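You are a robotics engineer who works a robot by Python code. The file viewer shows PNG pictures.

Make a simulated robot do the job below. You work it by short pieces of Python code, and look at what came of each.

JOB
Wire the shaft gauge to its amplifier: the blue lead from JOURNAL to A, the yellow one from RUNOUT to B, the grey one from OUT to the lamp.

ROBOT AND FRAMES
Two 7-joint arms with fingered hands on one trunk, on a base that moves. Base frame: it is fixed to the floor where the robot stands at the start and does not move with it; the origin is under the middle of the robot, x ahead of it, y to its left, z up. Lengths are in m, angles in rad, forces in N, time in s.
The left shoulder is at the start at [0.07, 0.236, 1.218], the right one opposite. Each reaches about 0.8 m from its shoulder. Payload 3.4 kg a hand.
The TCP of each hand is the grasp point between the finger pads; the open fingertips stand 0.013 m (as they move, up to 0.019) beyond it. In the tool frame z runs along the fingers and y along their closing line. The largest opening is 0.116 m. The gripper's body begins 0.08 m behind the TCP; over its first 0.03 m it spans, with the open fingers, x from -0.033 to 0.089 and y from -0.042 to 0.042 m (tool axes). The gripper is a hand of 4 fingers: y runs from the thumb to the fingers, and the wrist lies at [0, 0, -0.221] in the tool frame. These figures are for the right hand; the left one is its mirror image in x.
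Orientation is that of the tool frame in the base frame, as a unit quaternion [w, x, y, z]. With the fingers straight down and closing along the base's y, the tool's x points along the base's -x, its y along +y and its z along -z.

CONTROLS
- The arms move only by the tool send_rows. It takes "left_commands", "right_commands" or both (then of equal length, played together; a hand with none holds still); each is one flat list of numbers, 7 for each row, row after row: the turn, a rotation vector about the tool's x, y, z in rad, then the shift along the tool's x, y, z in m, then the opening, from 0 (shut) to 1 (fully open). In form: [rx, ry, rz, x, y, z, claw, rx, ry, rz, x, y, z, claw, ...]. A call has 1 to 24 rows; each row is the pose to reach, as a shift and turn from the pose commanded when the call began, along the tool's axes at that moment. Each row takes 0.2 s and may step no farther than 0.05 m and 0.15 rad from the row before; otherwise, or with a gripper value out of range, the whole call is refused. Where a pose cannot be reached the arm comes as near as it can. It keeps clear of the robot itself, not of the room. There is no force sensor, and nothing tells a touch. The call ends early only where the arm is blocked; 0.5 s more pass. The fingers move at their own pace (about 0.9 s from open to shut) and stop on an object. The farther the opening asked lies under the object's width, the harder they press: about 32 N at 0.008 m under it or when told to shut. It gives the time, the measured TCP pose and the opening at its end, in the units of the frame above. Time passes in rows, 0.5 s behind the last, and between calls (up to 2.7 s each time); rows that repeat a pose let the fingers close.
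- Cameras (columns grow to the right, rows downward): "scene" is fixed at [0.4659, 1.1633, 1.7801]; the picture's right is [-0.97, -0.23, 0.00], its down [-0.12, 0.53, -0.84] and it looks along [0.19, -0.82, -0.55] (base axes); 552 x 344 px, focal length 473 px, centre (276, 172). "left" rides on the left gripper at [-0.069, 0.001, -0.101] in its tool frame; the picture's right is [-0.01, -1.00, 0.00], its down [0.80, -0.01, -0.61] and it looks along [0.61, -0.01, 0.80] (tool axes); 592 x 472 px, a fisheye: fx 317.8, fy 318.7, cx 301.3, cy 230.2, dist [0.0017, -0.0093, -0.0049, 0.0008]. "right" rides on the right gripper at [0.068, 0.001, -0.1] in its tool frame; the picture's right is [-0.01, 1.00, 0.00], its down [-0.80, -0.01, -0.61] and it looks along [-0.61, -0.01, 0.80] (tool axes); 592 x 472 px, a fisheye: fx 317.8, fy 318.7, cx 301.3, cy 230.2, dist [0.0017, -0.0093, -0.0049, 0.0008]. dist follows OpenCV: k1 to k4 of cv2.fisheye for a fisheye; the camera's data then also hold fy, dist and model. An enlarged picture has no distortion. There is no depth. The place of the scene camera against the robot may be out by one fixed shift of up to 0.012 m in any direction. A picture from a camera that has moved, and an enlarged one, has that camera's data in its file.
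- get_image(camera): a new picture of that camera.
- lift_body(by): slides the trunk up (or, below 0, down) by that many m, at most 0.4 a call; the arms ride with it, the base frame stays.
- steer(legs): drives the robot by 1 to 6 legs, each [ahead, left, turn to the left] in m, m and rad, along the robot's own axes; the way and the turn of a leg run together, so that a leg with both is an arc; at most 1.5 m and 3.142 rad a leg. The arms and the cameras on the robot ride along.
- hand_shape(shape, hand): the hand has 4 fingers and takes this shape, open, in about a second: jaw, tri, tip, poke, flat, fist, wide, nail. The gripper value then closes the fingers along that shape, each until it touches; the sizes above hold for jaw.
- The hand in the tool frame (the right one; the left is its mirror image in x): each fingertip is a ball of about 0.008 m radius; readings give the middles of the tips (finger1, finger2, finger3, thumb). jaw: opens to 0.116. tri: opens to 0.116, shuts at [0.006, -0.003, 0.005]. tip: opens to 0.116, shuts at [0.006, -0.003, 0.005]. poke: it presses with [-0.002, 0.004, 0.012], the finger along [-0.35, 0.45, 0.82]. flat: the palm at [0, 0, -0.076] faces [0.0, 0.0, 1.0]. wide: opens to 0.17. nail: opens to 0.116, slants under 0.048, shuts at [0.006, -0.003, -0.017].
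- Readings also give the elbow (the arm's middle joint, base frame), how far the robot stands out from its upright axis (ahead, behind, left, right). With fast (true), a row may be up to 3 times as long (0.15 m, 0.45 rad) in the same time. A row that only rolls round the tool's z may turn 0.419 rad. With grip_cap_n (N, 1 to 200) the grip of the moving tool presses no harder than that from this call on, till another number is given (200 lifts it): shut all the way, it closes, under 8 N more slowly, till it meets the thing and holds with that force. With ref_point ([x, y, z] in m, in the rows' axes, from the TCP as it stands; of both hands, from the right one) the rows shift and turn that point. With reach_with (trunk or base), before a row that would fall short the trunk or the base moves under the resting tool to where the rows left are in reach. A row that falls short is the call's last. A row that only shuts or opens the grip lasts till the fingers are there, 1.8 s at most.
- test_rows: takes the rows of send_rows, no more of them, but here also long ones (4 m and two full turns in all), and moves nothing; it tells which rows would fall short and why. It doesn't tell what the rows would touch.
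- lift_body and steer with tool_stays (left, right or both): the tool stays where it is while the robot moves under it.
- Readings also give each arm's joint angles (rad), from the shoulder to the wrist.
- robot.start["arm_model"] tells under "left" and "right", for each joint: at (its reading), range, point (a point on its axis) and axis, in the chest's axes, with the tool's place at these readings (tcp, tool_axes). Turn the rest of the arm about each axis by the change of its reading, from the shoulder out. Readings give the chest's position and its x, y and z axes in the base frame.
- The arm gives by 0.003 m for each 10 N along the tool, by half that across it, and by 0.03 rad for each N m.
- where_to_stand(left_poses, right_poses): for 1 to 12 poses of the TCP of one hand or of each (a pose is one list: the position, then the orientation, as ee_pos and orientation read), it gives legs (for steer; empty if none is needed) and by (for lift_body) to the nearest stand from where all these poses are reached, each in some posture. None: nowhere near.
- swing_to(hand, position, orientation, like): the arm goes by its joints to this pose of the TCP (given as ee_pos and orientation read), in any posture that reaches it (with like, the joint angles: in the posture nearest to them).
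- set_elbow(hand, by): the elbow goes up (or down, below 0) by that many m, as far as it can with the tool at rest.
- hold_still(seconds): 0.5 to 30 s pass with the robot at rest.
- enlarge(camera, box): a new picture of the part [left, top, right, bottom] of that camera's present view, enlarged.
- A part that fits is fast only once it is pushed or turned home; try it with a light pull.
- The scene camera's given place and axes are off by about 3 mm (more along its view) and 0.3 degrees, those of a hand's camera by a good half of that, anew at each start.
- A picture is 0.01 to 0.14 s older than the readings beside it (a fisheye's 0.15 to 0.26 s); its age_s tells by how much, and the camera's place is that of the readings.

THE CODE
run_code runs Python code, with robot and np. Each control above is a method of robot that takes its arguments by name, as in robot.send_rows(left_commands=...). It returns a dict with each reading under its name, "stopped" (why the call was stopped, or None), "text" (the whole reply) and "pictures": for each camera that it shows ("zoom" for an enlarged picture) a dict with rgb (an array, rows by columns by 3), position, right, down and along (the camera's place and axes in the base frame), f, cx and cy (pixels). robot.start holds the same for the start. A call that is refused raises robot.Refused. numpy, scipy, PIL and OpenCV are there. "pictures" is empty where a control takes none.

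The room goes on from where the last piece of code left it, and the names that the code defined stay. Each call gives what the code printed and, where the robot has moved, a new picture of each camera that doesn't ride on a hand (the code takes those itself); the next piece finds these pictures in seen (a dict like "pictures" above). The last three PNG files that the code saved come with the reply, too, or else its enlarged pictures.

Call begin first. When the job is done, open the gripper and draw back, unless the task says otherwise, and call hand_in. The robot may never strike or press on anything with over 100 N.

Request:
begin()

```text
The code runs in /workdir/runs/start0.
time_s: 0.0
left_ee_pos: [0.3587, 0.4441, 1.0358]
left_orientation: [-0.001, 0.0, 1.0, -0.001]
left_opening: 0.116
left_shape: jaw
left_fingertips: [[-0.0185, 0.0662, 0.0051], [0.0187, 0.065, 0.0051], [0.0193, -0.0658, 0.0044], [-0.0188, -0.0667, 0.0055]]
left_joint angles: [0.787, 1.773, -0.747, 2.018, -1.421, 1.555, -1.265]
left_elbow: [0.0586, 0.5094, 1.2601]
right_ee_pos: [0.3624, -0.244, 1.1253]
right_orientation: [0.0, 0.0, 1.0, 0.001]
right_opening: 0.1159
right_shape: jaw
right_fingertips: [[0.0196, 0.0666, 0.0048], [-0.0194, 0.0657, 0.0048], [-0.0186, -0.0661, 0.0041], [0.0195, -0.066, 0.0054]]
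right_joint angles: [-0.171, 2.288, 0.449, 2.18, -0.869, 1.335, 2.325]
right_elbow: [0.1309, -0.4336, 1.4017]
trunk travel left (down, up): [-0.725, 0.215]
robot x, y, heading: [0.0019, -0.0003, -0.001]
stands out: [0.455, 0.263, 0.572, 0.51]
chest position: [0.0026, -0.0004, 1.2177]
chest axes: [[1.0, 0.0, -0.0015], [0.0, 1.0, -0.0006], [0.0015, 0.0006, 1.0]]
at 0 s; pictures: scene
```

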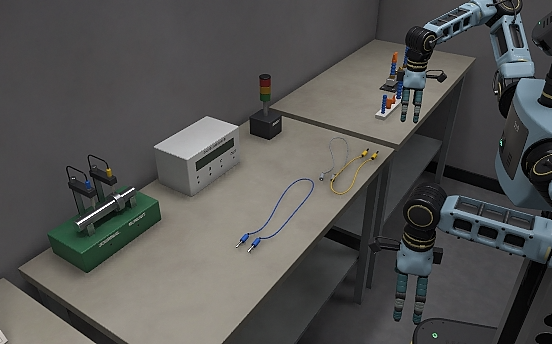

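```python
import json
print({k:(v if k not in('pictures','text') else None) for k,v in robot.start.items()})
from PIL import Image
def save(p,name):
    Image.fromarray(np.asarray(p['rgb']).astype(np.uint8)).save(name)
r=robot.enlarge(camera='scene',box=[30,140,190,280]); z1=r['pictures']['zoom']; save(z1,'z1.png')
print({k:v for k,v in z1.items() if k!='rgb'}, z1['rgb'].shape)
r=robot.enlarge(camera='scene',box=[140,60,300,200]); z2=r['pictures']['zoom']; save(z2,'z2.png')
r=robot.enlarge(camera='scene',box=[220,120,400,260]); z3=r['pictures']['zoom']; save(z3,'z3.png')
```

```text
{'stopped': None, 'text': None, 'time_s': 0.0, 'left_ee_pos': [0.3587, 0.4441, 1.0358], 'left_orientation': [-0.001, 0.0, 1.0, -0.001], 'left_opening': 0.116, 'left_shape': 'jaw', 'left_fingertips': [[-0.0185, 0.0662, 0.0051], [0.0187, 0.065, 0.0051], [0.0193, -0.0658, 0.0044], [-0.0188, -0.0667, 0.0055]], 'left_joint angles': [0.787, 1.773, -0.747, 2.018, -1.421, 1.555, -1.265], 'left_elbow': [0.0586, 0.5094, 1.2601], 'right_ee_pos': [0.3624, -0.244, 1.1253], 'right_orientation': [0.0, 0.0, 1.0, 0.001], 'right_opening': 0.1159, 'right_shape': 'jaw', 'right_fingertips': [[0.0196, 0.0666, 0.0048], [-0.0194, 0.0657, 0.0048], [-0.0186, -0.0661, 0.0041], [0.0195, -0.066, 0.0054]], 'right_joint angles': [-0.171, 2.288, 0.449, 2.18, -0.869, 1.335, 2.325], 'right_elbow': [0.1309, -0.4336, 1.4017], 'trunk travel left (down, up)': [-0.725, 0.215], 'robot x, y, heading': [0.0019, -0.0003, -0.001], 'stands out': [0.455, 0.263, 0.572, 0.51], 'chest position': [0.0026, -0.0004, 1.2177], 'chest axes': [[1.0, 0.0, -0.0015], [0.0, 1.0, -0.0006], [0.0015, 0.0006, 1.0]], 'pictures': None, 'arm_model': {'left': {'at': [0.78767, 1.77273, -0.74718, 2.01812, -1.42105, 1.55439, -1.26519], 'range': [[-1.15192, 2.96706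], [-0.40143, 2.56563], [-2.56563, 2.56563], [0.03491, 2.51327], [-2.86234, 2.86234], [-2.00713, 2.00713], [-3.00197, 3.00197]], 'point': [[0.0681, 0.1685, 0.0003], [0.0681, 0.2354, 0.0003], [0.0564, 0.3157, 0.012], [0.0575, 0.5072, 0.0406], [0.1587, 0.505, 0.0435], [0.3555, 0.4429, 0.0405], [0.3556, 0.4429, -0.0145]], 'axis': [[0.0, -1.0, -0.0006], [0.7044, -0.0004, 0.7098], [0.1423, -0.9796, -0.1418], [0.0315, 0.1477, -0.9885], [-0.9535, 0.301, 0.0146], [0.301, 0.9536, 0.0012], [-0.002, -0.0006, 1.0]], 'slides': [False, False, False, False, False, False, False], 'tcp': [0.356, 0.443, -0.1809], 'tool_axes': [[-1.0, 0.0002, -0.002], [0.0002, 1.0, 0.0006], [0.002, 0.0006, -1.0]]}, 'right': {'at': [-0.17069, 2.28882, 0.44838, 2.18027, -0.86848, 1.3343, 2.32408], 'range': [[-1.15192, 2.96706], [-0.40143, 2.56563], [-2.56563, 2.56563], [0.03491, 2.51327], [-2.86234, 2.86234], [-2.00713, 2.00713], [-3.00197, 3.00197]], 'point': [[0.0681, -0.1699, 0.0001], [0.0681, -0.2368, 0.0001], [0.0772, -0.2986, 0.0532], [0.1255, -0.4347, 0.1822], [0.2125, -0.3832, 0.1777], [0.359, -0.2459, 0.1299], [0.3592, -0.2458, 0.0749]], 'axis': [[0.0, -1.0, -0.0006], [-0.9857, -0.0001, 0.1684], [0.1108, -0.7535, 0.6481], [-0.313, 0.5924, 0.7423], [0.71, 0.6651, -0.2315], [-0.6838, 0.7297, -0.0005], [0.0024, 0.0016, -1.0]], 'slides': [False, False, False, False, False, False, False], 'tcp': [0.3596, -0.2455, -0.0915], 'tool_axes': [[-1.0, 0.0004, -0.0024], [0.0004, 1.0, 0.0016], [0.0024, 0.0016, -1.0]]}}}
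{'position': array([0.4659, 1.1633, 1.7801]), 'right': array([-0.974 , -0.2265,  0.    ]), 'down': array([-0.1235,  0.5309, -0.8384]), 'along': array([ 0.1899, -0.8166, -0.5451]), 'f': 1161.2, 'cx': 678.2, 'cy': 78.6, 'age_s': 0.055} (344, 552, 3)
at 0 s; pictures: z1.png, z2.png, z3.png
```

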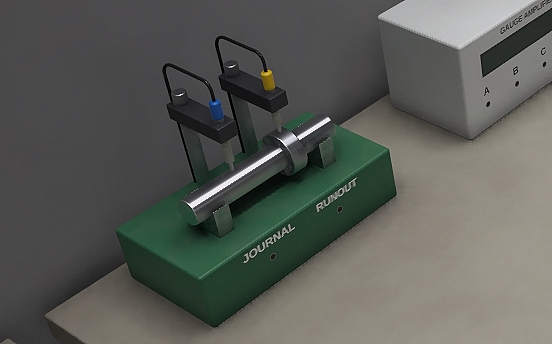

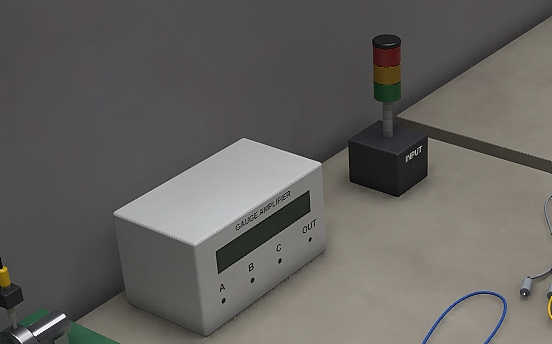

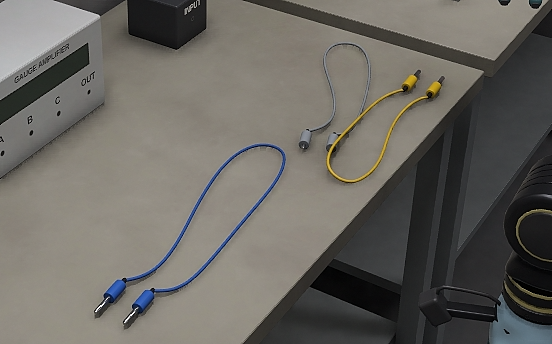

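```python
r=robot.get_image(camera='left'); print(r['text']); L0=r['pictures']['left']; save(L0,'l.png'); print({k:v for k,v in L0.items() if k!='rgb'})
r=robot.get_image(camera='right'); R0=r['pictures']['right']; save(R0,'r.png'); print({k:v for k,v in R0.items() if k!='rgb'})
r=robot.get_image(camera='scene'); S0=r['pictures']['scene']; print({k:v for k,v in S0.items() if k!='rgb'})
Image.fromarray(S0['rgb']).resize((1656,1032),Image.LANCZOS).save('s.png')
```

```text
taken
{'position': array([0.4275, 0.446 , 1.1384]), 'right': array([ 9.9e-03, -1.0e+00,  1.0e-04]), 'down': array([-0.7947, -0.0078,  0.607 ]), 'along': array([-0.607 , -0.006 , -0.7947]), 'f': 317.8, 'cx': 301.3, 'cy': 230.2, 'fy': 318.7, 'dist': array([ 0.0017, -0.0093, -0.0049,  0.0008]), 'model': 'fisheye', 'age_s': 0.237}
{'position': array([ 0.2954, -0.2446,  1.2265]), 'right': array([8.7e-03, 1.0e+00, 2.0e-04]), 'down': array([ 0.7955, -0.0071,  0.606 ]), 'along': array([ 0.606 , -0.0051, -0.7955]), 'f': 317.8, 'cx': 301.3, 'cy': 230.2, 'fy': 318.7, 'dist': array([ 0.0017, -0.0093, -0.0049,  0.0008]), 'model': 'fisheye', 'age_s': 0.226}
{'position': array([0.4659, 1.1633, 1.7801]), 'right': array([-0.974 , -0.2265,  0.    ]), 'down': array([-0.1235,  0.5309, -0.8384]), 'along': array([ 0.1899, -0.8166, -0.5451]), 'f': 472.6, 'cx': 276.0, 'cy': 172.0, 'age_s': 0.055}
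at 0 s; pictures: l.png, r.png, s.png
```

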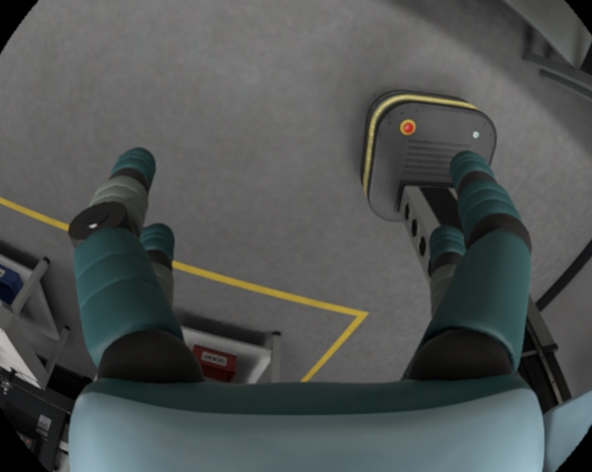

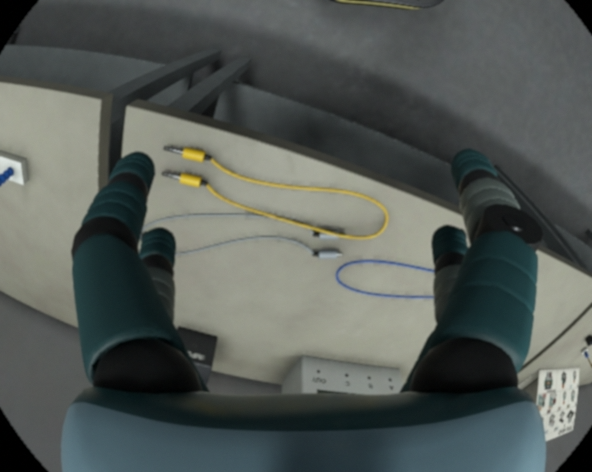

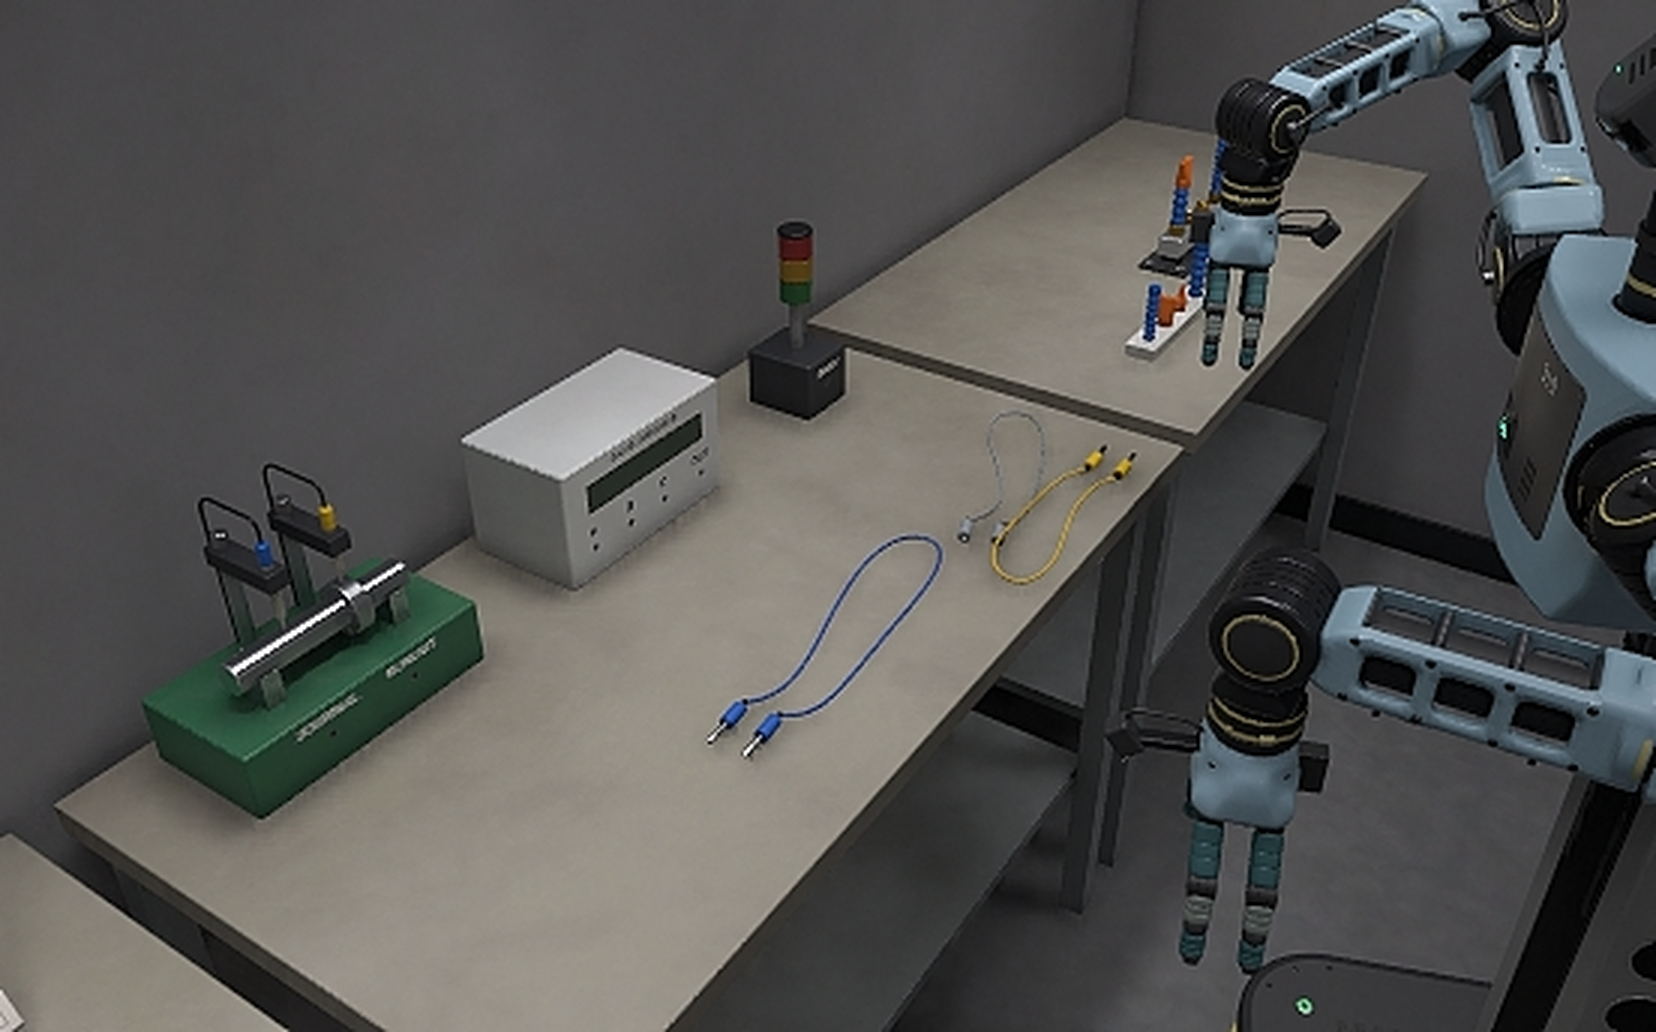

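```python
import cv2
from scipy.spatial.transform import Rotation as Rot
np.set_printoptions(precision=4,suppress=True,linewidth=150)
def ray(p,u,v):
    f=p['f']; fy=p.get('fy',f)
    x=(u-p['cx'])/f; y=(v-p['cy'])/fy
    if p.get('model')=='fisheye':
        k=p['dist']; td=np.hypot(x,y); t=td
        for i in range(20):
            t=td/(1+k[0]*t**2+k[1]*t**4+k[2]*t**6+k[3]*t**8)
        s=np.sin(t)/max(td,1e-9); d=np.array([x*s,y*s,np.cos(t)])
    else: d=np.array([x,y,1.])
    d=d[0]*np.array(p['right'])+d[1]*np.array(p['down'])+d[2]*np.array(p['along'])
    return np.array(p['position'],float), d/np.linalg.norm(d)
def proj(p,X):
    d=np.array(X)-p['position']; x,y,z=d@p['right'],d@p['down'],d@p['along']
    f=p['f']; fy=p.get('fy',f)
    if p.get('model')=='fisheye':
        k=p['dist']; r=np.hypot(x,y); t=np.arctan2(r,z); td=t*(1+k[0]*t**2+k[1]*t**4+k[2]*t**6+k[3]*t**8)
        return np.array([p['cx']+f*td*x/max(r,1e-9),p['cy']+fy*td*y/max(r,1e-9)])
    return np.array([p['cx']+f*x/z,p['cy']+fy*y/z])
def tri(*obs):
    A=np.zeros((3,3));b=np.zeros(3);rs=[]
    for p,u,v in obs:
        o,d=ray(p,u,v); M=np.eye(3)-np.outer(d,d); A+=M;b+=M@o; rs.append((o,M))
    X=np.linalg.solve(A,b)
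    return X,[round(float(np.linalg.norm(M@(X-o))),4) for o,M in rs]
def onz(p,u,v,z):
    o,d=ray(p,u,v); return o+d*(z-o[2])/d[2]
def onplane(p,u,v,P,n):
    o,d=ray(p,u,v); return o+d*((np.array(P)-o)@n)/(d@n)
print(tri((z3,411,82),(R0,191,180)))
print(tri((z3,435,89),(R0,194,155)))
print(tri((z3,305,139),(R0,325,253)))
print(tri((z3,484,73),(R0,128,104)))
```

```text
(array([ 0.484 , -0.3914,  0.8736]), [0.0028, 0.0028])
(array([ 0.4478, -0.3801,  0.8736]), [0.0019, 0.0019])
(array([ 0.6193, -0.2122,  0.8644]), [0.0034, 0.0034])
(array([ 0.3746, -0.4646,  0.8627]), [0.0031, 0.0031])
at 0 s; pictures: none, as the robot has not moved
```

```python
ZT=0.863
for n,(u,v) in dict(tabFR=(1186,447),tabF2=(668,1030),tabBL=(55,805),tabL2=(380,1030),gFL=(262,818),gFR=(484,657),gBL=(158,757),aFL=(574,589),aFR=(718,490),aBL=(475,543),lFL=(808,419),lFR=(845,394),lBL=(751,402),bl1=(735,714),bl2=(768,727),bl1t=(708,742),bl2t=(745,757),bloop=(925,537),gloop=(1015,412),yloop=(1015,582)).items():
    print(n,onz(S0,u/3,v/3,ZT))
```

```text
tabFR [ 0.3749 -0.4727  0.863 ]
tabF2 [0.7414 0.5168 0.863 ]
tabBL [1.3571 0.4141 0.863 ]
tabL2 [0.9551 0.5665 0.863 ]
gFL [1.166  0.3863 0.863 ]
gFR [1.0699 0.1289 0.863 ]
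gBL [1.3051 0.3373 0.863 ]
aFL [ 1.0241 -0.0039  0.863 ]
aFR [ 0.9294 -0.2369  0.863 ]
aBL [ 1.1688 -0.0628  0.863 ]
lFL [ 0.8647 -0.4344  0.863 ]
lFR [ 0.8321 -0.514   0.863 ]
lBL [ 0.9511 -0.4628  0.863 ]
bl1 [0.7935 0.1556 0.863 ]
bl2 [0.7572 0.1666 0.863 ]
bl1t [0.8073 0.2002 0.863 ]
bl2t [0.7672 0.2122 0.863 ]
bloop [ 0.6657 -0.1925  0.863 ]
gloop [ 0.5996 -0.5158  0.863 ]
yloop [ 0.5533 -0.1269  0.863 ]
at 0 s; pictures: none, as the robot has not moved
```

```python
def show(r,h):
    print(h,r[h+'_ee_pos'],r[h+'_orientation'],'open',r[h+'_opening'],r[h+'_shape'],r[h+'_fingertips'],'stopped',r['stopped'])
ims=[]
for sh in ['tri','tip','nail']:
    r=robot.hand_shape(shape=sh,hand='left'); show(r,'left')
    r=robot.send_rows(left_commands=[0,0,0,0,0,0,0.3]*2); show(r,'left')
    r=robot.send_rows(left_commands=[0,0,0,0,0,0,0.13]*2); show(r,'left')
    a=robot.get_image(camera='left')['pictures']['left']['rgb']
    b=robot.enlarge(camera='scene',box=[350,250,470,335])['pictures']['zoom']['rgb']
    b=np.pad(b,((0,472-b.shape[0]),(0,0),(0,0)))
    Image.fromarray(np.hstack([a,b])).save(sh+'.png')
print(r['text'])
```

```text
left [0.3588, 0.4445, 1.0361] [-0.001, 0.0, 1.0, -0.001] open 0.116 tri [[-0.0185, 0.0662, 0.0051], [0.0187, 0.065, 0.0051], [0.0193, -0.0658, 0.0044], [-0.0188, -0.0667, 0.0055]] stopped None
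left [0.3591, 0.4452, 1.0372] [-0.001, 0.0, 1.0, -0.001] open 0.0347 tri [[-0.0193, 0.0243, 0.0055], [0.0182, 0.025, 0.0054], [0.0196, -0.0245, 0.0051], [-0.0191, -0.0247, 0.0044]] stopped None
left [0.3591, 0.4452, 1.0371] [-0.001, 0.0, 1.0, -0.001] open 0.0143 tri [[-0.0186, 0.0142, 0.0042], [0.0192, 0.0143, 0.0039], [0.0189, -0.015, 0.0045], [-0.0187, -0.0146, 0.0057]] stopped None
left [0.359, 0.4452, 1.0371] [-0.001, 0.0, 1.0, -0.001] open 0.1146 tip [[-0.019, 0.0641, 0.0057], [0.019, 0.064, 0.0047], [0.0182, -0.0641, 0.0048], [-0.0194, -0.065, 0.0052]] stopped None
left [0.359, 0.4452, 1.0371] [-0.001, 0.0, 1.0, -0.001] open 0.0335 tip [[-0.0186, 0.0253, 0.0056], [0.0186, 0.0248, 0.0048], [0.0183, -0.0248, 0.0058], [-0.0193, -0.0247, 0.0048]] stopped None
left [0.359, 0.4452, 1.0371] [-0.001, 0.0, 1.0, -0.001] open 0.015 tip [[-0.0191, 0.0154, 0.0053], [0.0194, 0.0158, 0.0043], [0.0187, -0.0151, 0.004], [-0.0193, -0.0164, 0.0058]] stopped None
left [0.359, 0.4452, 1.0371] [-0.001, 0.0, 1.0, -0.001] open 0.1151 nail [[-0.0191, 0.0637, 0.0039], [0.019, 0.064, 0.006], [0.0196, -0.0641, 0.0053], [-0.0193, -0.0644, 0.0039]] stopped None
left [0.3591, 0.4452, 1.0371] [-0.001, 0.0, 1.0, -0.001] open 0.0354 nail [[-0.0192, 0.0251, -0.0175], [0.0188, 0.0247, -0.0162], [0.019, -0.0255, -0.0168], [-0.0182, -0.0249, -0.0171]] stopped None
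left [0.3591, 0.4452, 1.0371] [-0.001, 0.0, 1.0, -0.001] open 0.0143 nail [[-0.0186, 0.0152, -0.0186], [0.0189, 0.0158, -0.0185], [0.0192, -0.0159, -0.0188], [-0.019, -0.0146, -0.017]] stopped None
time_s: 13.8
left_ee_pos: [0.3591, 0.4452, 1.0371]
left_orientation: [-0.001, 0.0, 1.0, -0.001]
left_opening: 0.0143
left_shape: nail
left_fingertips: [[-0.0186, 0.0152, -0.0186], [0.0189, 0.0158, -0.0185], [0.0192, -0.0159, -0.0188], [-0.019, -0.0146, -0.017]]
left_joint angles: [0.789, 1.778, -0.749, 2.023, -1.417, 1.553, -1.264]
left_elbow: [0.0585, 0.508, 1.2609]
right_ee_pos: [0.3626, -0.2435, 1.125]
right_orientation: [-0.001, 0.0, 1.0, 0.001]
right_opening: 0.1159
right_shape: jaw
right_fingertips: [[0.0196, 0.0666, 0.0048], [-0.0194, 0.0657, 0.0048], [-0.0186, -0.0661, 0.0041], [0.0195, -0.066, 0.0054]]
right_joint angles: [-0.175, 2.292, 0.45, 2.18, -0.867, 1.333, 2.325]
right_elbow: [0.1278, -0.4324, 1.4003]
left joints allow a turn about the tool's z of: [1.745, -4.189]
trunk travel left (down, up): [-0.725, 0.215]
robot x, y, heading: [0.0019, -0.0003, -0.001]
stands out: [0.453, 0.263, 0.572, 0.509]
chest position: [0.0026, -0.0004, 1.2177]
chest axes: [[1.0, 0.0, -0.0015], [0.0, 1.0, -0.0006], [0.0015, 0.0006, 1.0]]
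at 14 s; pictures: scene, tri.png, tip.png, nail.png
```

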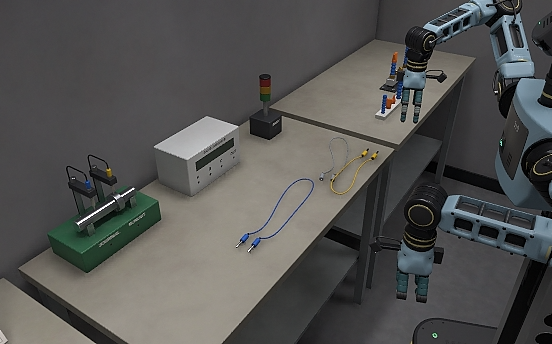

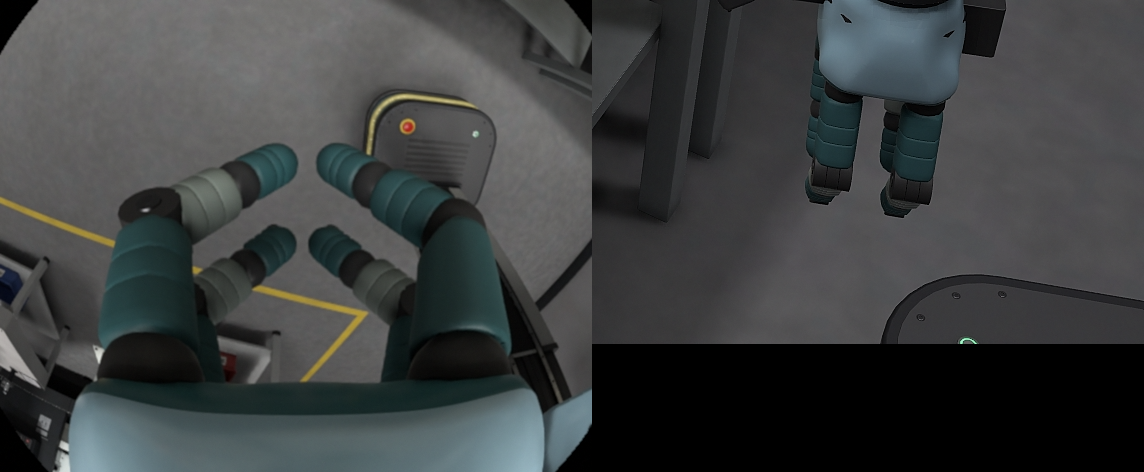

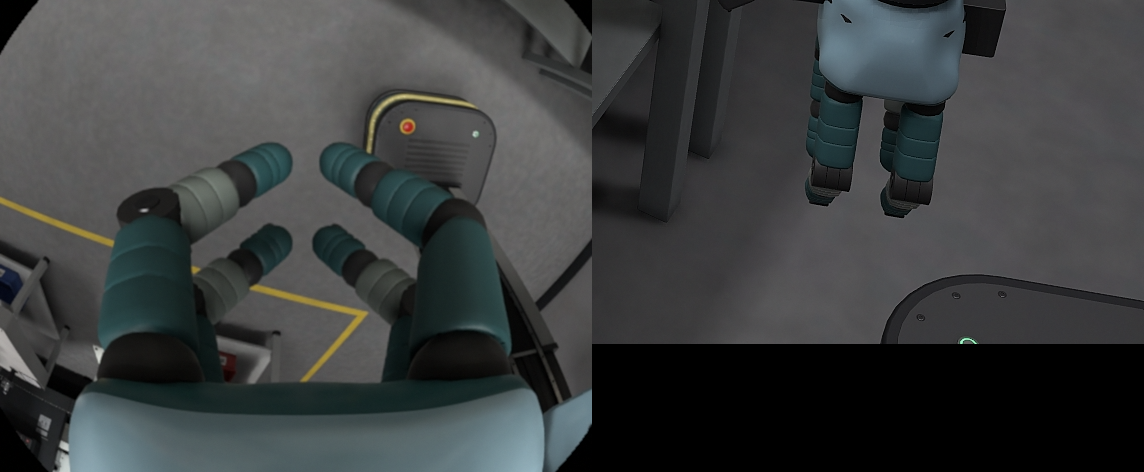

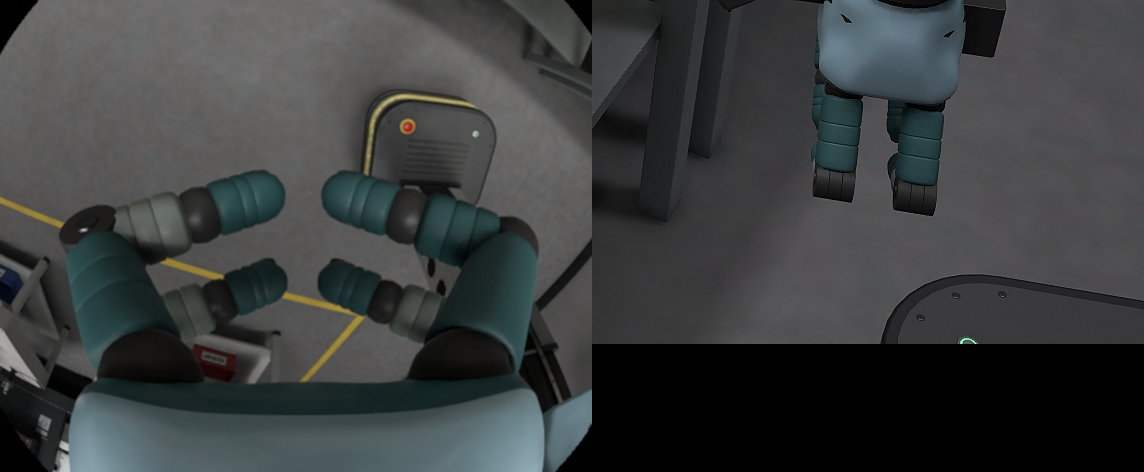

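```python
last={}
def upd(r):
    for k,v in r.items():
        if k not in('pictures','text'): last[k]=v
    if r.get('stopped'): print('STOPPED:',r['stopped'])
    return r
def pose(h):
    q=last[h+'_orientation']; return np.array(last[h+'_ee_pos']), Rot.from_quat([q[1],q[2],q[3],q[0]])
def wxyz(R):
    q=R.as_quat(); return [float(q[3]),float(q[0]),float(q[1]),float(q[2])]
r=upd(robot.hand_shape(shape='jaw',hand='left'))
r=upd(robot.lift_body(by=0.1))
r=upd(robot.steer(legs=[[0,0,-0.354],[0.12,0.45,0]]))
print(r['text'])
R1=robot.get_image(camera='right')['pictures']['right']; save(R1,'r.png')
L1=robot.get_image(camera='left')['pictures']['left']; save(L1,'l.png')
```

```text
time_s: 20.9
left_ee_pos: [0.7574, 0.6738, 1.1354]
left_orientation: [-0.002, 0.175, 0.984, -0.001]
left_opening: 0.1158
left_shape: jaw
left_fingertips: [[-0.019, 0.0653, 0.0046], [0.0186, 0.0659, 0.0041], [0.0189, -0.0661, 0.0049], [-0.0193, -0.0659, 0.0046]]
left_joint angles: [0.796, 1.775, -0.747, 2.021, -1.415, 1.562, -1.265]
left_elbow: [0.4963, 0.8379, 1.3611]
right_ee_pos: [0.5242, 0.0268, 1.225]
right_orientation: [0.0, 0.177, 0.984, -0.001]
right_opening: 0.1159
right_shape: jaw
right_fingertips: [[0.0196, 0.0666, 0.0048], [-0.0194, 0.0657, 0.0048], [-0.0186, -0.0661, 0.0041], [0.0195, -0.066, 0.0054]]
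right_joint angles: [-0.171, 2.288, 0.454, 2.176, -0.866, 1.34, 2.323]
right_elbow: [0.2328, -0.0721, 1.4987]
trunk travel left (down, up): [-0.823, 0.117]
robot x, y, heading: [0.2698, 0.3766, -0.353]
stands out: [0.454, 0.263, 0.573, 0.508]
chest position: [0.2697, 0.3825, 1.3166]
chest axes: [[0.9383, -0.3459, -0.0018], [0.3459, 0.9383, -0.0015], [0.0022, 0.0008, 1.0]]
at 21 s; pictures: scene, r.png, l.png
```

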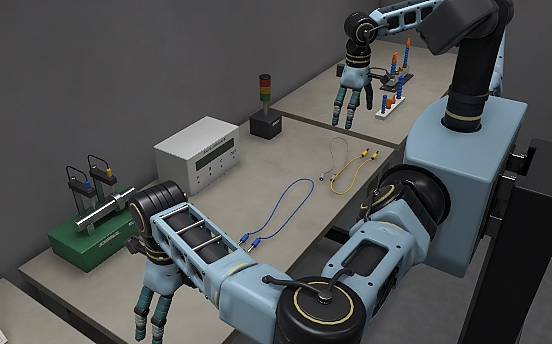

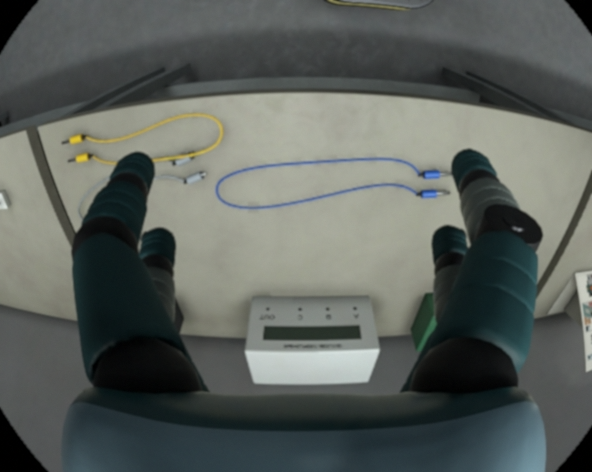

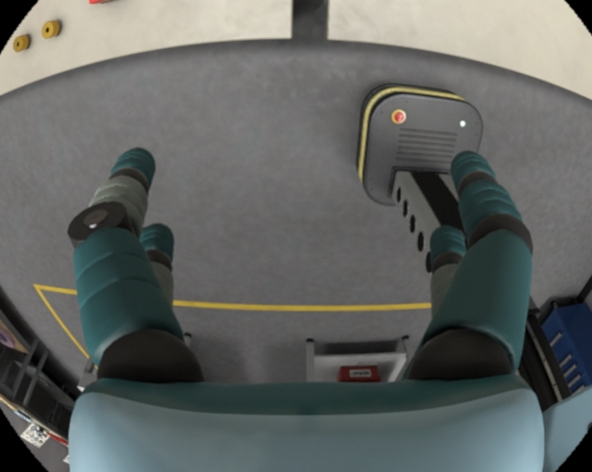

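```python
TH=-0.353
U=np.array([np.cos(TH),np.sin(TH),0]); W=np.array([-np.sin(TH),np.cos(TH),0]); Z=np.array([0,0,1.])
B=np.column_stack([U,W,Z])
def b2w(p): return B@np.array(p,float)
def w2b(p): return B.T@np.array(p,float)
X,e=tri((S0,1304/3,1006/3),(L0,476,134)); print('led',X,e)
for uv in [(420,91),(400,91),(470,98),(362,150),(496,150),(375,100)]:
    print(uv,onz(L0,*uv,X[2]-0.02))
def zoom(cam,box,name=None):
    p=robot.enlarge(camera=cam,box=[float(x) for x in box])['pictures']['zoom']
    if name: save(p,name)
    return p
za=zoom('right',[240,280,390,400],'za.png')
zb=zoom('right',[390,150,470,214],'zb.png')
zc=zoom('right',[50,100,230,244],'zc.png')
print(za['rgb'].shape,{k:v for k,v in za.items() if k!='rgb'})
```

```text
led [ 0.151  -0.0945  0.2939] [0.0058, 0.0058]
(420, 91) [0.2604 0.1113 0.2739]
(400, 91) [0.2538 0.1708 0.2739]
(470, 98) [ 0.2621 -0.054   0.2739]
(362, 150) [0.0662 0.2631 0.2739]
(496, 150) [ 0.1048 -0.1983  0.2739]
(375, 100) [0.2212 0.24   0.2739]
(592, 592, 3) {'position': array([0.4622, 0.0509, 1.3267]), 'right': array([ 0.3535,  0.9354, -0.0026]), 'down': array([ 0.7452, -0.2799,  0.6051]), 'along': array([ 0.5654, -0.2158, -0.7961]), 'f': 1106.1, 'cx': 239.4, 'cy': -127.9, 'age_s': 0.246}
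at 21 s; pictures: za.png, zb.png, zc.png
```

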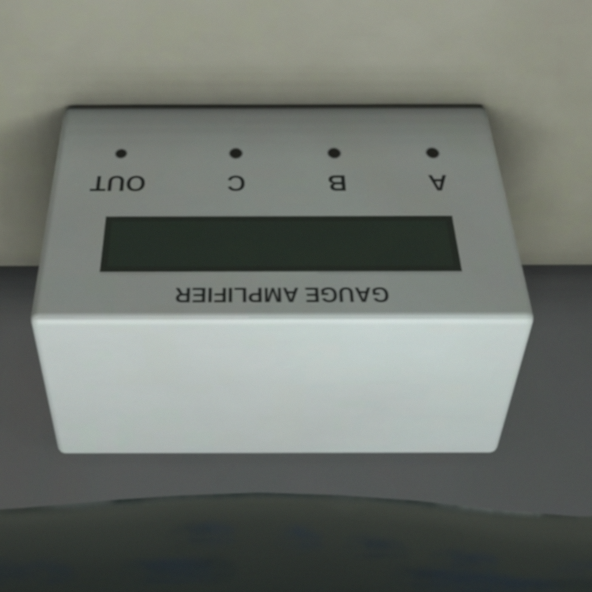

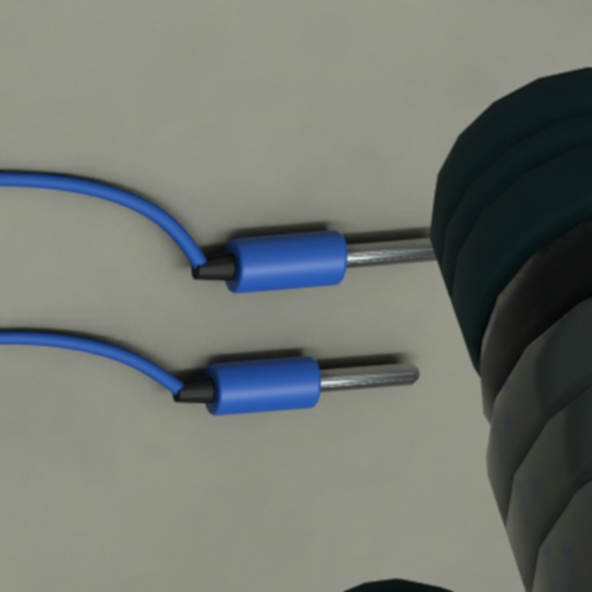

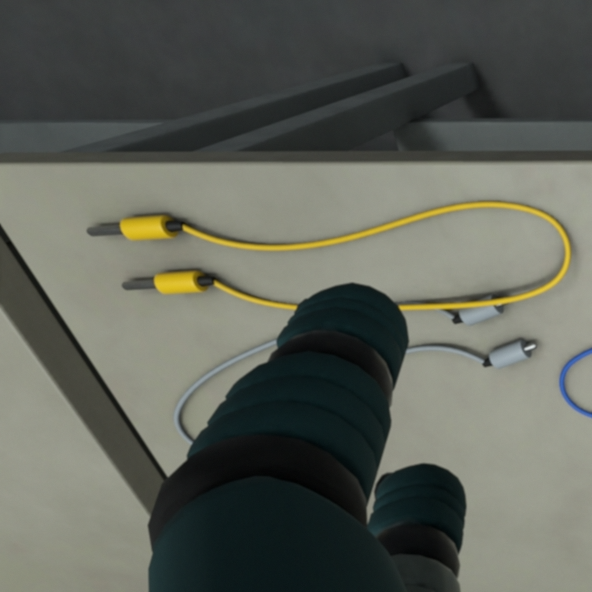

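```python
for n,uv in dict(tip=(419,374),sh=(320,382),rear=(213,389),relief=(176,396),d1=(265,361),d2=(268,411),p1=(370,368),p2=(370,387)).items():
    print(n,w2b(onz(zb,*uv,ZT+0.007)))
zd=zoom('right',[165,140,220,195],'zd.png')
ze=zoom('scene',[305,155,345,190],'ze.png')
zf=zoom('scene',[245,105,290,142],'zf.png')
for n,a,b in [('A',(432,152),(223,301)),('B',(334,152),(252,280)),('C',(235,153),(280,261)),('OUT',(121,153),(310,239))]:
    X,e=tri((za,*a),(z2,*b)); print(n,w2b(X),e)
```

```text
tip [0.6815 0.4707 0.87  ]
sh [0.6839 0.4438 0.87  ]
rear [0.6859 0.4145 0.87  ]
relief [0.6881 0.4047 0.87  ]
d1 [0.6771 0.4268 0.87  ]
d2 [0.6932 0.4317 0.87  ]
p1 [0.6795 0.4565 0.87  ]
p2 [0.6856 0.4582 0.87  ]
A [0.9545 0.3176 0.9004] [0.0019, 0.0019]
B [0.9532 0.2585 0.9017] [0.0023, 0.0023]
C [0.9521 0.1992 0.9023] [0.0017, 0.0017]
OUT [0.9509 0.131  0.9038] [0.0023, 0.0023]
at 21 s; pictures: zd.png, ze.png, zf.png
```

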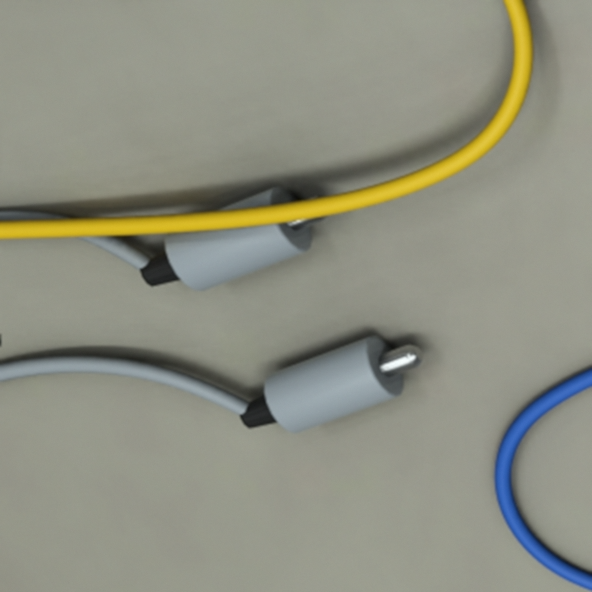

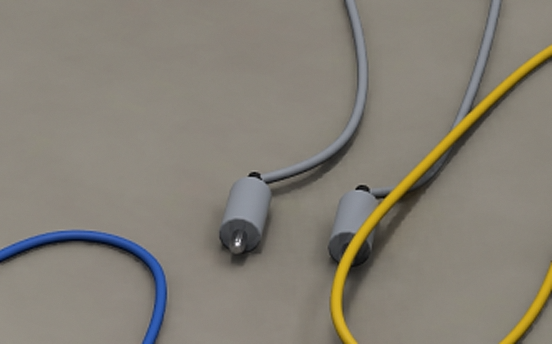

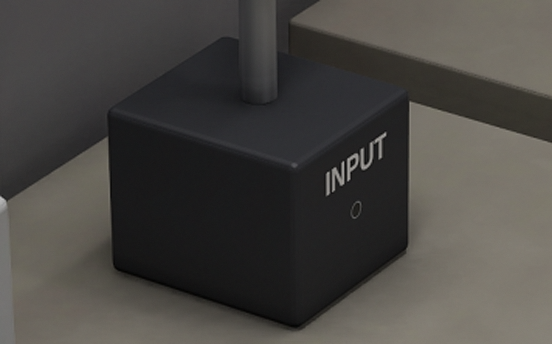

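```python
camL=dict(position=np.array([-0.069,0.001,-0.101]),right=np.array([-0.01,-1,0.]),down=np.array([0.7947,-0.008,-0.607]),along=np.array([0.607,-0.006,0.7947]),f=317.8,fy=318.7,cx=301.3,cy=230.2,dist=L0['dist'],model='fisheye')
for uv in [(278,162),(243,186),(185,208),(150,207),(335,162),(372,185),(440,212),(462,215)]:
    print(uv,onplane(camL,*uv,[-0.019,0,0],np.array([1.,0,0])))
def Rdown(psi,roll=0,pitch=0):
    # right hand; psi: plug heading in bench frame (0 = into the devices, + to the left)
    f=np.cos(psi)*U+np.sin(psi)*W; l=np.cross(Z,f)
    R=Rot.from_matrix(np.column_stack([-f,l,-Z]))
    return Rot.from_rotvec(f*roll)*Rot.from_rotvec(-l*pitch)*R
P=[list(b2w([0.915,0.69,0.905]))+wxyz(Rdown(0)),list(b2w([0.915,0.318,0.905]))+wxyz(Rdown(0)),list(b2w([0.685,0.405,0.877]))+wxyz(Rdown(np.pi/2))]
print(robot.where_to_stand(right_poses=[[float(x) for x in p] for p in P])['text'])
print(w2b([0.2698,0.3766,0]))
```

```text
(278, 162) [-0.019   0.0091  0.0056]
(243, 186) [-0.019   0.0193 -0.0124]
(185, 208) [-0.019   0.0352 -0.0251]
(150, 207) [-0.019   0.0475 -0.0243]
(335, 162) [-0.019  -0.012   0.0062]
(372, 185) [-0.019  -0.0228 -0.0108]
(440, 212) [-0.019  -0.0417 -0.0259]
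(462, 215) [-0.019  -0.049  -0.0272]
legs: [[0.225, 0.075, 0.0], [0.0, 0.0, 1.047]]
by: 0.0
[0.123  0.4467 0.    ]
at 21 s; pictures: scene
```

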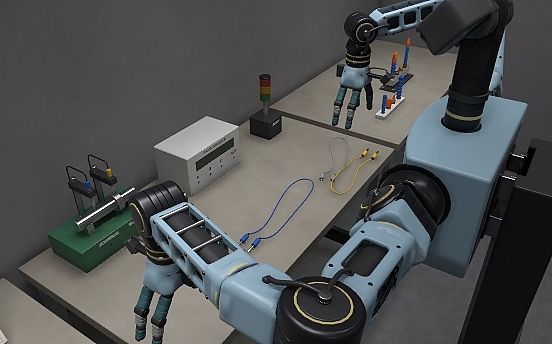

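```python
def tri_uz(*obs):
    A=[];b=[]
    for p,u,v in obs:
        o,d=ray(p,u,v); o=w2b(o); d=w2b(d); n=np.array([d[2],-d[0]]); n/=np.linalg.norm(n)
        A.append(n); b.append(n@o[[0,2]])
    return np.linalg.lstsq(np.array(A),np.array(b),rcond=None)[0]
print('shelf',tri_uz((S0,930/3,922/3),(R1,300,79)))
print('edge',tri_uz((S0,900/3,765/3),(R1,300,93)))
print(w2b(onz(R1,380,8,0.27)), w2b(onz(L1,430,86,0.27)))
zg=zoom('right',[200,0,440,120],'zg.png')
```

```text
shelf [0.5743 0.4342]
edge [0.5198 0.8617]
[0.3522 0.451  0.27  ] [0.3792 0.4852 0.27  ]
at 21 s; pictures: zg.png
```

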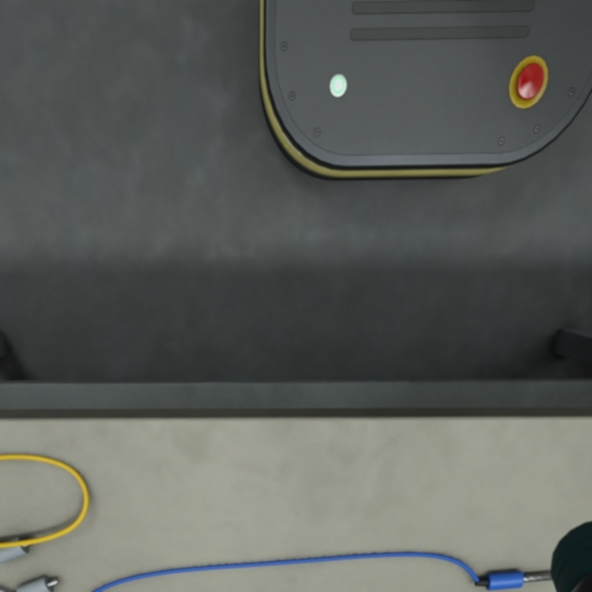

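```python
print(w2b(onz(S0,1080/3,912/3,0)), w2b(onz(zg,558,335,0)), w2b(onz(zg,3,335,0)))
print(w2b(onz(L1,292,38,ZT)),w2b(onz(L1,328,38,ZT)))
def base_b():
    x,y,h=last['robot x, y, heading']; p=w2b([x,y,0]); return p[0],p[1],h-TH
def drive_to(u,w,**kw):
    x,y,h=last['robot x, y, heading']; d=b2w([u,w,0])-np.array([x,y,0])
    a=d[0]*np.cos(h)+d[1]*np.sin(h); l=-d[0]*np.sin(h)+d[1]*np.cos(h)
    return upd(robot.steer(legs=[[float(a),float(l),0]],**kw))
r=upd(robot.steer(legs=[[0,0,1.047]]))
print(base_b())
r=drive_to(0.205,0.55)
print(base_b()); print(r['text'])
R2=robot.get_image(camera='right')['pictures']['right']; save(R2,'r.png')
L2=robot.get_image(camera='left')['pictures']['left']; save(L2,'l.png')
```

```text
[ 0.5566 -0.2802  0.    ] [0.5673 0.8085 0.    ] [ 0.5587 -0.2598  0.    ]
[0.5287 0.9051 0.863 ] [0.5295 0.8651 0.863 ]
(np.float64(0.1200295081979074), np.float64(0.4505787025168505), 1.0419999999999998)
(np.float64(0.20094828864993608), np.float64(0.5511550465056652), 1.044)
time_s: 26.0
left_ee_pos: [0.3754, 1.0157, 1.138]
left_orientation: [0.0, -0.338, 0.941, -0.001]
left_opening: 0.1158
left_shape: jaw
left_fingertips: [[-0.019, 0.0653, 0.0046], [0.0186, 0.0659, 0.0041], [0.0189, -0.0661, 0.0049], [-0.0193, -0.0659, 0.0046]]
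left_joint angles: [0.796, 1.777, -0.749, 2.023, -1.415, 1.56, -1.265]
left_elbow: [0.1065, 0.8746, 1.3576]
right_ee_pos: [0.8181, 0.4894, 1.2259]
right_orientation: [0.0, -0.339, 0.941, 0.0]
right_opening: 0.1159
right_shape: jaw
right_fingertips: [[0.0196, 0.0666, 0.0048], [-0.0194, 0.0657, 0.0048], [-0.0186, -0.0661, 0.0041], [0.0195, -0.066, 0.0054]]
right_joint angles: [-0.169, 2.288, 0.452, 2.178, -0.866, 1.342, 2.323]
right_elbow: [0.7586, 0.1939, 1.4987]
trunk travel left (down, up): [-0.823, 0.117]
robot x, y, heading: [0.3791, 0.4477, 0.691]
stands out: [0.452, 0.263, 0.572, 0.51]
chest position: [0.3819, 0.4478, 1.3162]
chest axes: [[0.7708, 0.6371, -0.0004], [-0.6371, 0.7708, -0.0006], [-0.0001, 0.0007, 1.0]]
at 26 s; pictures: scene, r.png, l.png
```

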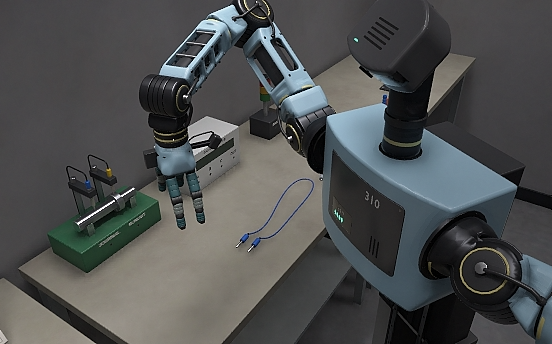

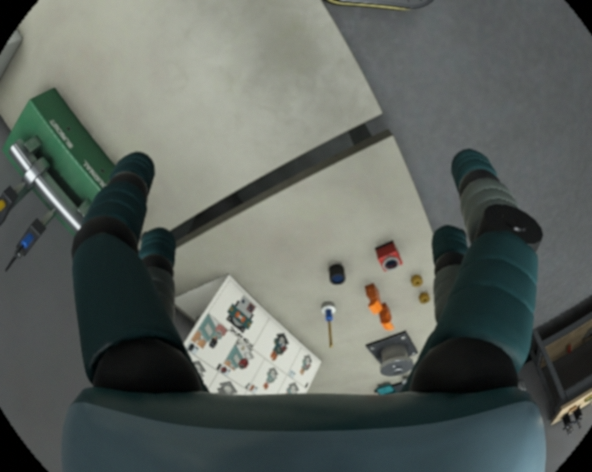

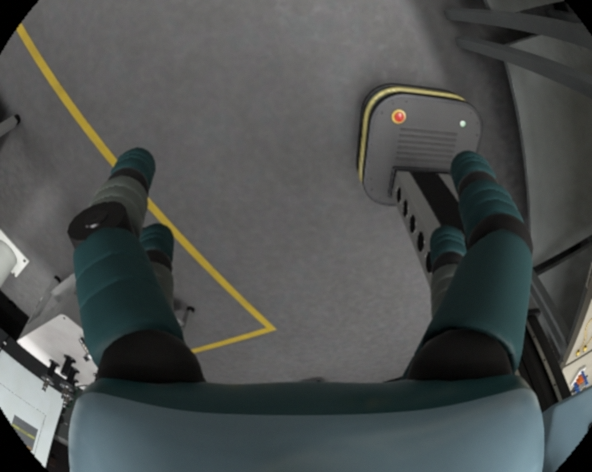

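```python
grip={'right':1.0,'left':1.0}
def mkrows(h,wps,g=None,step=0.035,astep=0.12):
    p0,R0_=pose(h); g=grip[h] if g is None else g
    rows=[]; pa,Ra=p0,R0_
    for pb,Rb in wps:
        pb=np.array(pb,float); rv=(Ra.inv()*Rb).as_rotvec()
        n=max(1,int(np.ceil(max(np.linalg.norm(pb-pa)/step,np.linalg.norm(rv)/astep))))
        for i in range(1,n+1):
            t=i/n; p=pa+(pb-pa)*t; R=Ra*Rot.from_rotvec(rv*t)
            rows.append(list((R0_.inv()*R).as_rotvec())+list(R0_.inv().apply(p-p0))+[g])
        pa,Ra=pb,Rb
    return rows
def flat(rows): return [float(x) for r in rows for x in r]
def test(h,wps):
    rows=mkrows(h,wps,step=0.08,astep=0.3)
    return robot.test_rows(**{h+'_commands':flat(rows)})['text']
def state(h='right'):
    p,R=pose(h); print(h,'b',w2b(p),'open',last[h+'_opening'],'q',last[h+'_joint angles'],'elb',w2b(last[h+'_elbow']))
def goto(pb,R,h='right',g=None,step=0.035,astep=0.12,fix=0,quiet=False,**kw):
    pw=b2w(pb)
    if g is not None: grip[h]=g
    for it in range(4):
        rows=mkrows(h,[(pw,R)],step=step,astep=astep)
        r=upd(robot.send_rows(**{h+'_commands':flat(rows[:24])},**kw))
        if r['stopped'] or len(rows)<=24: break
    for it in range(fix):
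        if r['stopped']: break
        r=upd(robot.send_rows(**{h+'_commands':flat(mkrows(h,[(pw,R)]))}))
    p,Rm=pose(h)
    if not quiet: print('at',w2b(p),'err mm',(w2b(p)-pb)*1000,'rot err',w2b((Rm*R.inv()).as_rotvec()),'open',last[h+'_opening'])
    return r
def setgrip(gap,h='right',n=2,**kw):
    grip[h]=float(np.clip(gap/0.116,0,1))
    r=upd(robot.send_rows(**{h+'_commands':[0,0,0,0,0,0,grip[h]]*n},**kw)); print('open',last[h+'_opening'],last[h+'_fingertips']); return r
def img(cam='right',name=None):
    p=robot.get_image(camera=cam)['pictures'][cam]
    if name: save(p,name)
    return p
print(test('right',[(b2w([0.8,0.69,1.0]),Rdown(0)),(b2w([0.92,0.69,0.9]),Rdown(0))]))
print(test('right',[(b2w([0.8,0.32,1.0]),Rdown(0)),(b2w([0.92,0.32,0.9]),Rdown(0))]))
print(test('right',[(b2w([0.68,0.40,1.0]),Rdown(np.pi/2)),(b2w([0.68,0.40,0.875]),Rdown(np.pi/2))]))
state()
```

```text
right hand would fall short: row 6 (row 6: joint 1 at its end (1 is at the shoulder); short by 0.052 m and 0.0 rad; another posture of the arm reaches the last pose; with reach_with the robot looks for a place from which the rows are in reach)
right fingertips at the last pose, as now bent (base frame): [[1.106, 0.396, 0.895], [1.141, 0.383, 0.895], [1.096, 0.259, 0.895], [1.06, 0.273, 0.895]]
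every row is in reach
right fingertips at the last pose, as now bent (base frame): [[0.977, 0.049, 0.895], [1.013, 0.036, 0.895], [0.967, -0.088, 0.895], [0.932, -0.074, 0.895]]
right hand would fall short: row 3, 4, 5, 6, 7, 8 (row 3: joint 4 at its end (1 is at the shoulder); short by 0.072 m and 0.105 rad; another posture of the arm reaches the last pose; with reach_with the robot looks for a place from which the rows are in reach)
right fingertips at the last pose, as now bent (base frame): [[0.706, 0.144, 0.87], [0.72, 0.18, 0.87], [0.843, 0.134, 0.87], [0.83, 0.098, 0.87]]
right b [0.5985 0.7421 1.2259] open 0.1159 q [-0.169, 2.288, 0.452, 2.178, -0.866, 1.342, 2.323] elb [0.6448 0.4442 1.4987]
at 26 s; pictures: scene
```

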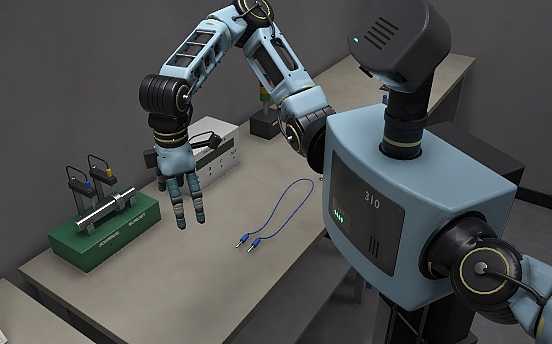

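```python
from scipy.optimize import least_squares
AM=robot.start['arm_model']
def fk(h,q,chest=None):
    m=AM[h]; R=np.eye(3); t=np.zeros(3); pts=[]
    for i in range(7):
        a=np.array(m['axis'][i]); a=a/np.linalg.norm(a); p=np.array(m['point'][i])
        pts.append(R@p+t)
        Ri=Rot.from_rotvec(a*(q[i]-m['at'][i])).as_matrix()
        t=R@(p-Ri@p)+t; R=R@Ri
    P=R@np.array(m['tcp'])+t; RT=R@np.array(m['tool_axes']).T
    if chest is None: chest=(np.array(last['chest position']),np.array(last['chest axes']).T)
    c,C=chest
    return c+C@P, C@RT, [c+C@p for p in pts]
P,RT,pts=fk('right',last['right_joint angles']); print(P,last['right_ee_pos'],pts[3],last['right_elbow']); print(RT,pose('right')[1].as_matrix())
rng=np.array(AM['right']['range'])
def ik(h,pb,R,q0,chest=None,wreg=0.01,qref=None):
    pw=b2w(pb); qref=q0 if qref is None else qref
    def f(q):
        P,RT,_=fk(h,q,chest); return np.r_[(P-pw)*10,(Rot.from_matrix(RT)*R.inv()).as_rotvec()*2,wreg*(q-qref)]
    s=least_squares(f,np.clip(q0,rng[:,0]+.01,rng[:,1]-.01),bounds=(rng[:,0],rng[:,1]))
    return s.x,np.linalg.norm(s.fun[:6])
mid=rng.mean(1)
for pb,R in [([0.92,0.69,0.9],Rdown(0)),([0.92,0.32,0.9],Rdown(0)),([0.68,0.40,0.875],Rdown(np.pi/2)),([0.68,0.40,1.0],Rdown(np.pi/2))]:
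    print(pb)
    for q0 in [[0.7,1.2,0,1.2,0,0,0],[0.2,1.3,0.7,1.2,-1.5,1.2,1],[1.2,1.3,0,1.2,-1.5,1.2,1],[0.5,1.5,-0.5,1.2,1.5,-1.2,-1],[-0.17,2.2,0.45,2.1,-0.8,1.3,2.3]]:
        q,e=ik('right',pb,R,np.array(q0,float)); print(np.round(q,2),round(e,3),'elbow',np.round(w2b(fk('right',q)[2][3]),2))
```

```text
[0.8152 0.4871 1.2264] [0.8181, 0.4894, 1.2259] [0.7553 0.1925 1.4986] [0.7586, 0.1939, 1.4987]
[[-0.7704 -0.6376  0.0008]
 [-0.6376  0.7704 -0.0001]
 [-0.0005 -0.0006 -1.    ]] [[-0.7703 -0.6377  0.    ]
 [-0.6377  0.7703  0.    ]
 [-0.      0.     -1.    ]]
[0.92, 0.69, 0.9]
[ 0.61  0.75 -0.18  0.82  0.71 -1.5  -0.91] 0.0 elbow [0.67 0.52 1.17]
[ 0.6   0.73 -0.13  0.82 -2.47  1.51  2.22] 0.0 elbow [0.67 0.52 1.16]
[ 0.69  0.89 -0.57  0.82 -2.1   1.39  2.32] 0.0 elbow [0.69 0.51 1.19]
[ 0.75  0.94 -0.76  0.82  1.18 -1.34 -0.8 ] 0.0 elbow [0.69 0.5  1.2 ]
[ 0.7   0.9  -0.6   0.82 -2.08  1.38  2.32] 0.0 elbow [0.69 0.51 1.19]
[0.92, 0.32, 0.9]
[ 0.18  1.64 -1.35  0.91  2.58 -0.82 -1.68] 0.001 elbow [0.68 0.36 1.31]
[-0.6   1.02  0.74  0.91 -1.97  1.35  1.65] 0.0 elbow [0.63 0.32 1.2 ]
[ 0.2   1.64 -1.37  0.91 -0.57  0.82  1.47] 0.0 elbow [0.68 0.36 1.31]
[ 0.12  1.65 -1.3   0.91  2.59 -0.82 -1.68] 0.0 elbow [0.68 0.36 1.31]
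[-0.58  1.69 -0.75  0.91 -0.34  0.79  1.37] 0.0 elbow [0.69 0.38 1.32]
[0.68, 0.4, 0.875]
[-0.38  2.02 -1.17  2.11 -0.12 -0.12 -0.23] 0.0 elbow [0.69 0.4  1.4 ]
[-1.15  0.38  0.78  2.11 -2.25  1.29  0.65] 0.0 elbow [0.44 0.24 1.2 ]
[ 0.51  1.99 -1.81  2.11 -2.05  0.33  1.44] 0.0 elbow [0.64 0.32 1.39]
[ 0.11  1.98 -1.52  2.11  0.9  -0.2  -1.4 ] 0.0 elbow [0.67 0.35 1.4 ]
[ 0.    1.98 -1.44  2.11 -2.35  0.17  1.88] 0.001 elbow [0.67 0.36 1.4 ]
[0.68, 0.4, 1.0]
[-0.08  2.5  -1.39  2.37 -0.23  0.13 -0.16] 0.0 elbow [0.61 0.42 1.52]
[-1.13  0.29  1.17  2.37 -2.05  1.69  0.62] 0.0 elbow [0.42 0.25 1.2 ]
[ 0.78  2.49 -1.72  2.37 -1.55  0.69  0.86] 0.0 elbow [0.53 0.27 1.46]
[ 0.64  2.48 -1.67  2.37  1.66 -0.59 -2.29] 0.0 elbow [0.55 0.29 1.47]
[ 0.3   2.47 -1.53  2.37 -1.25  0.34  0.74] 0.0 elbow [0.58 0.35 1.5 ]
at 26 s; pictures: none, as the robot has not moved
```

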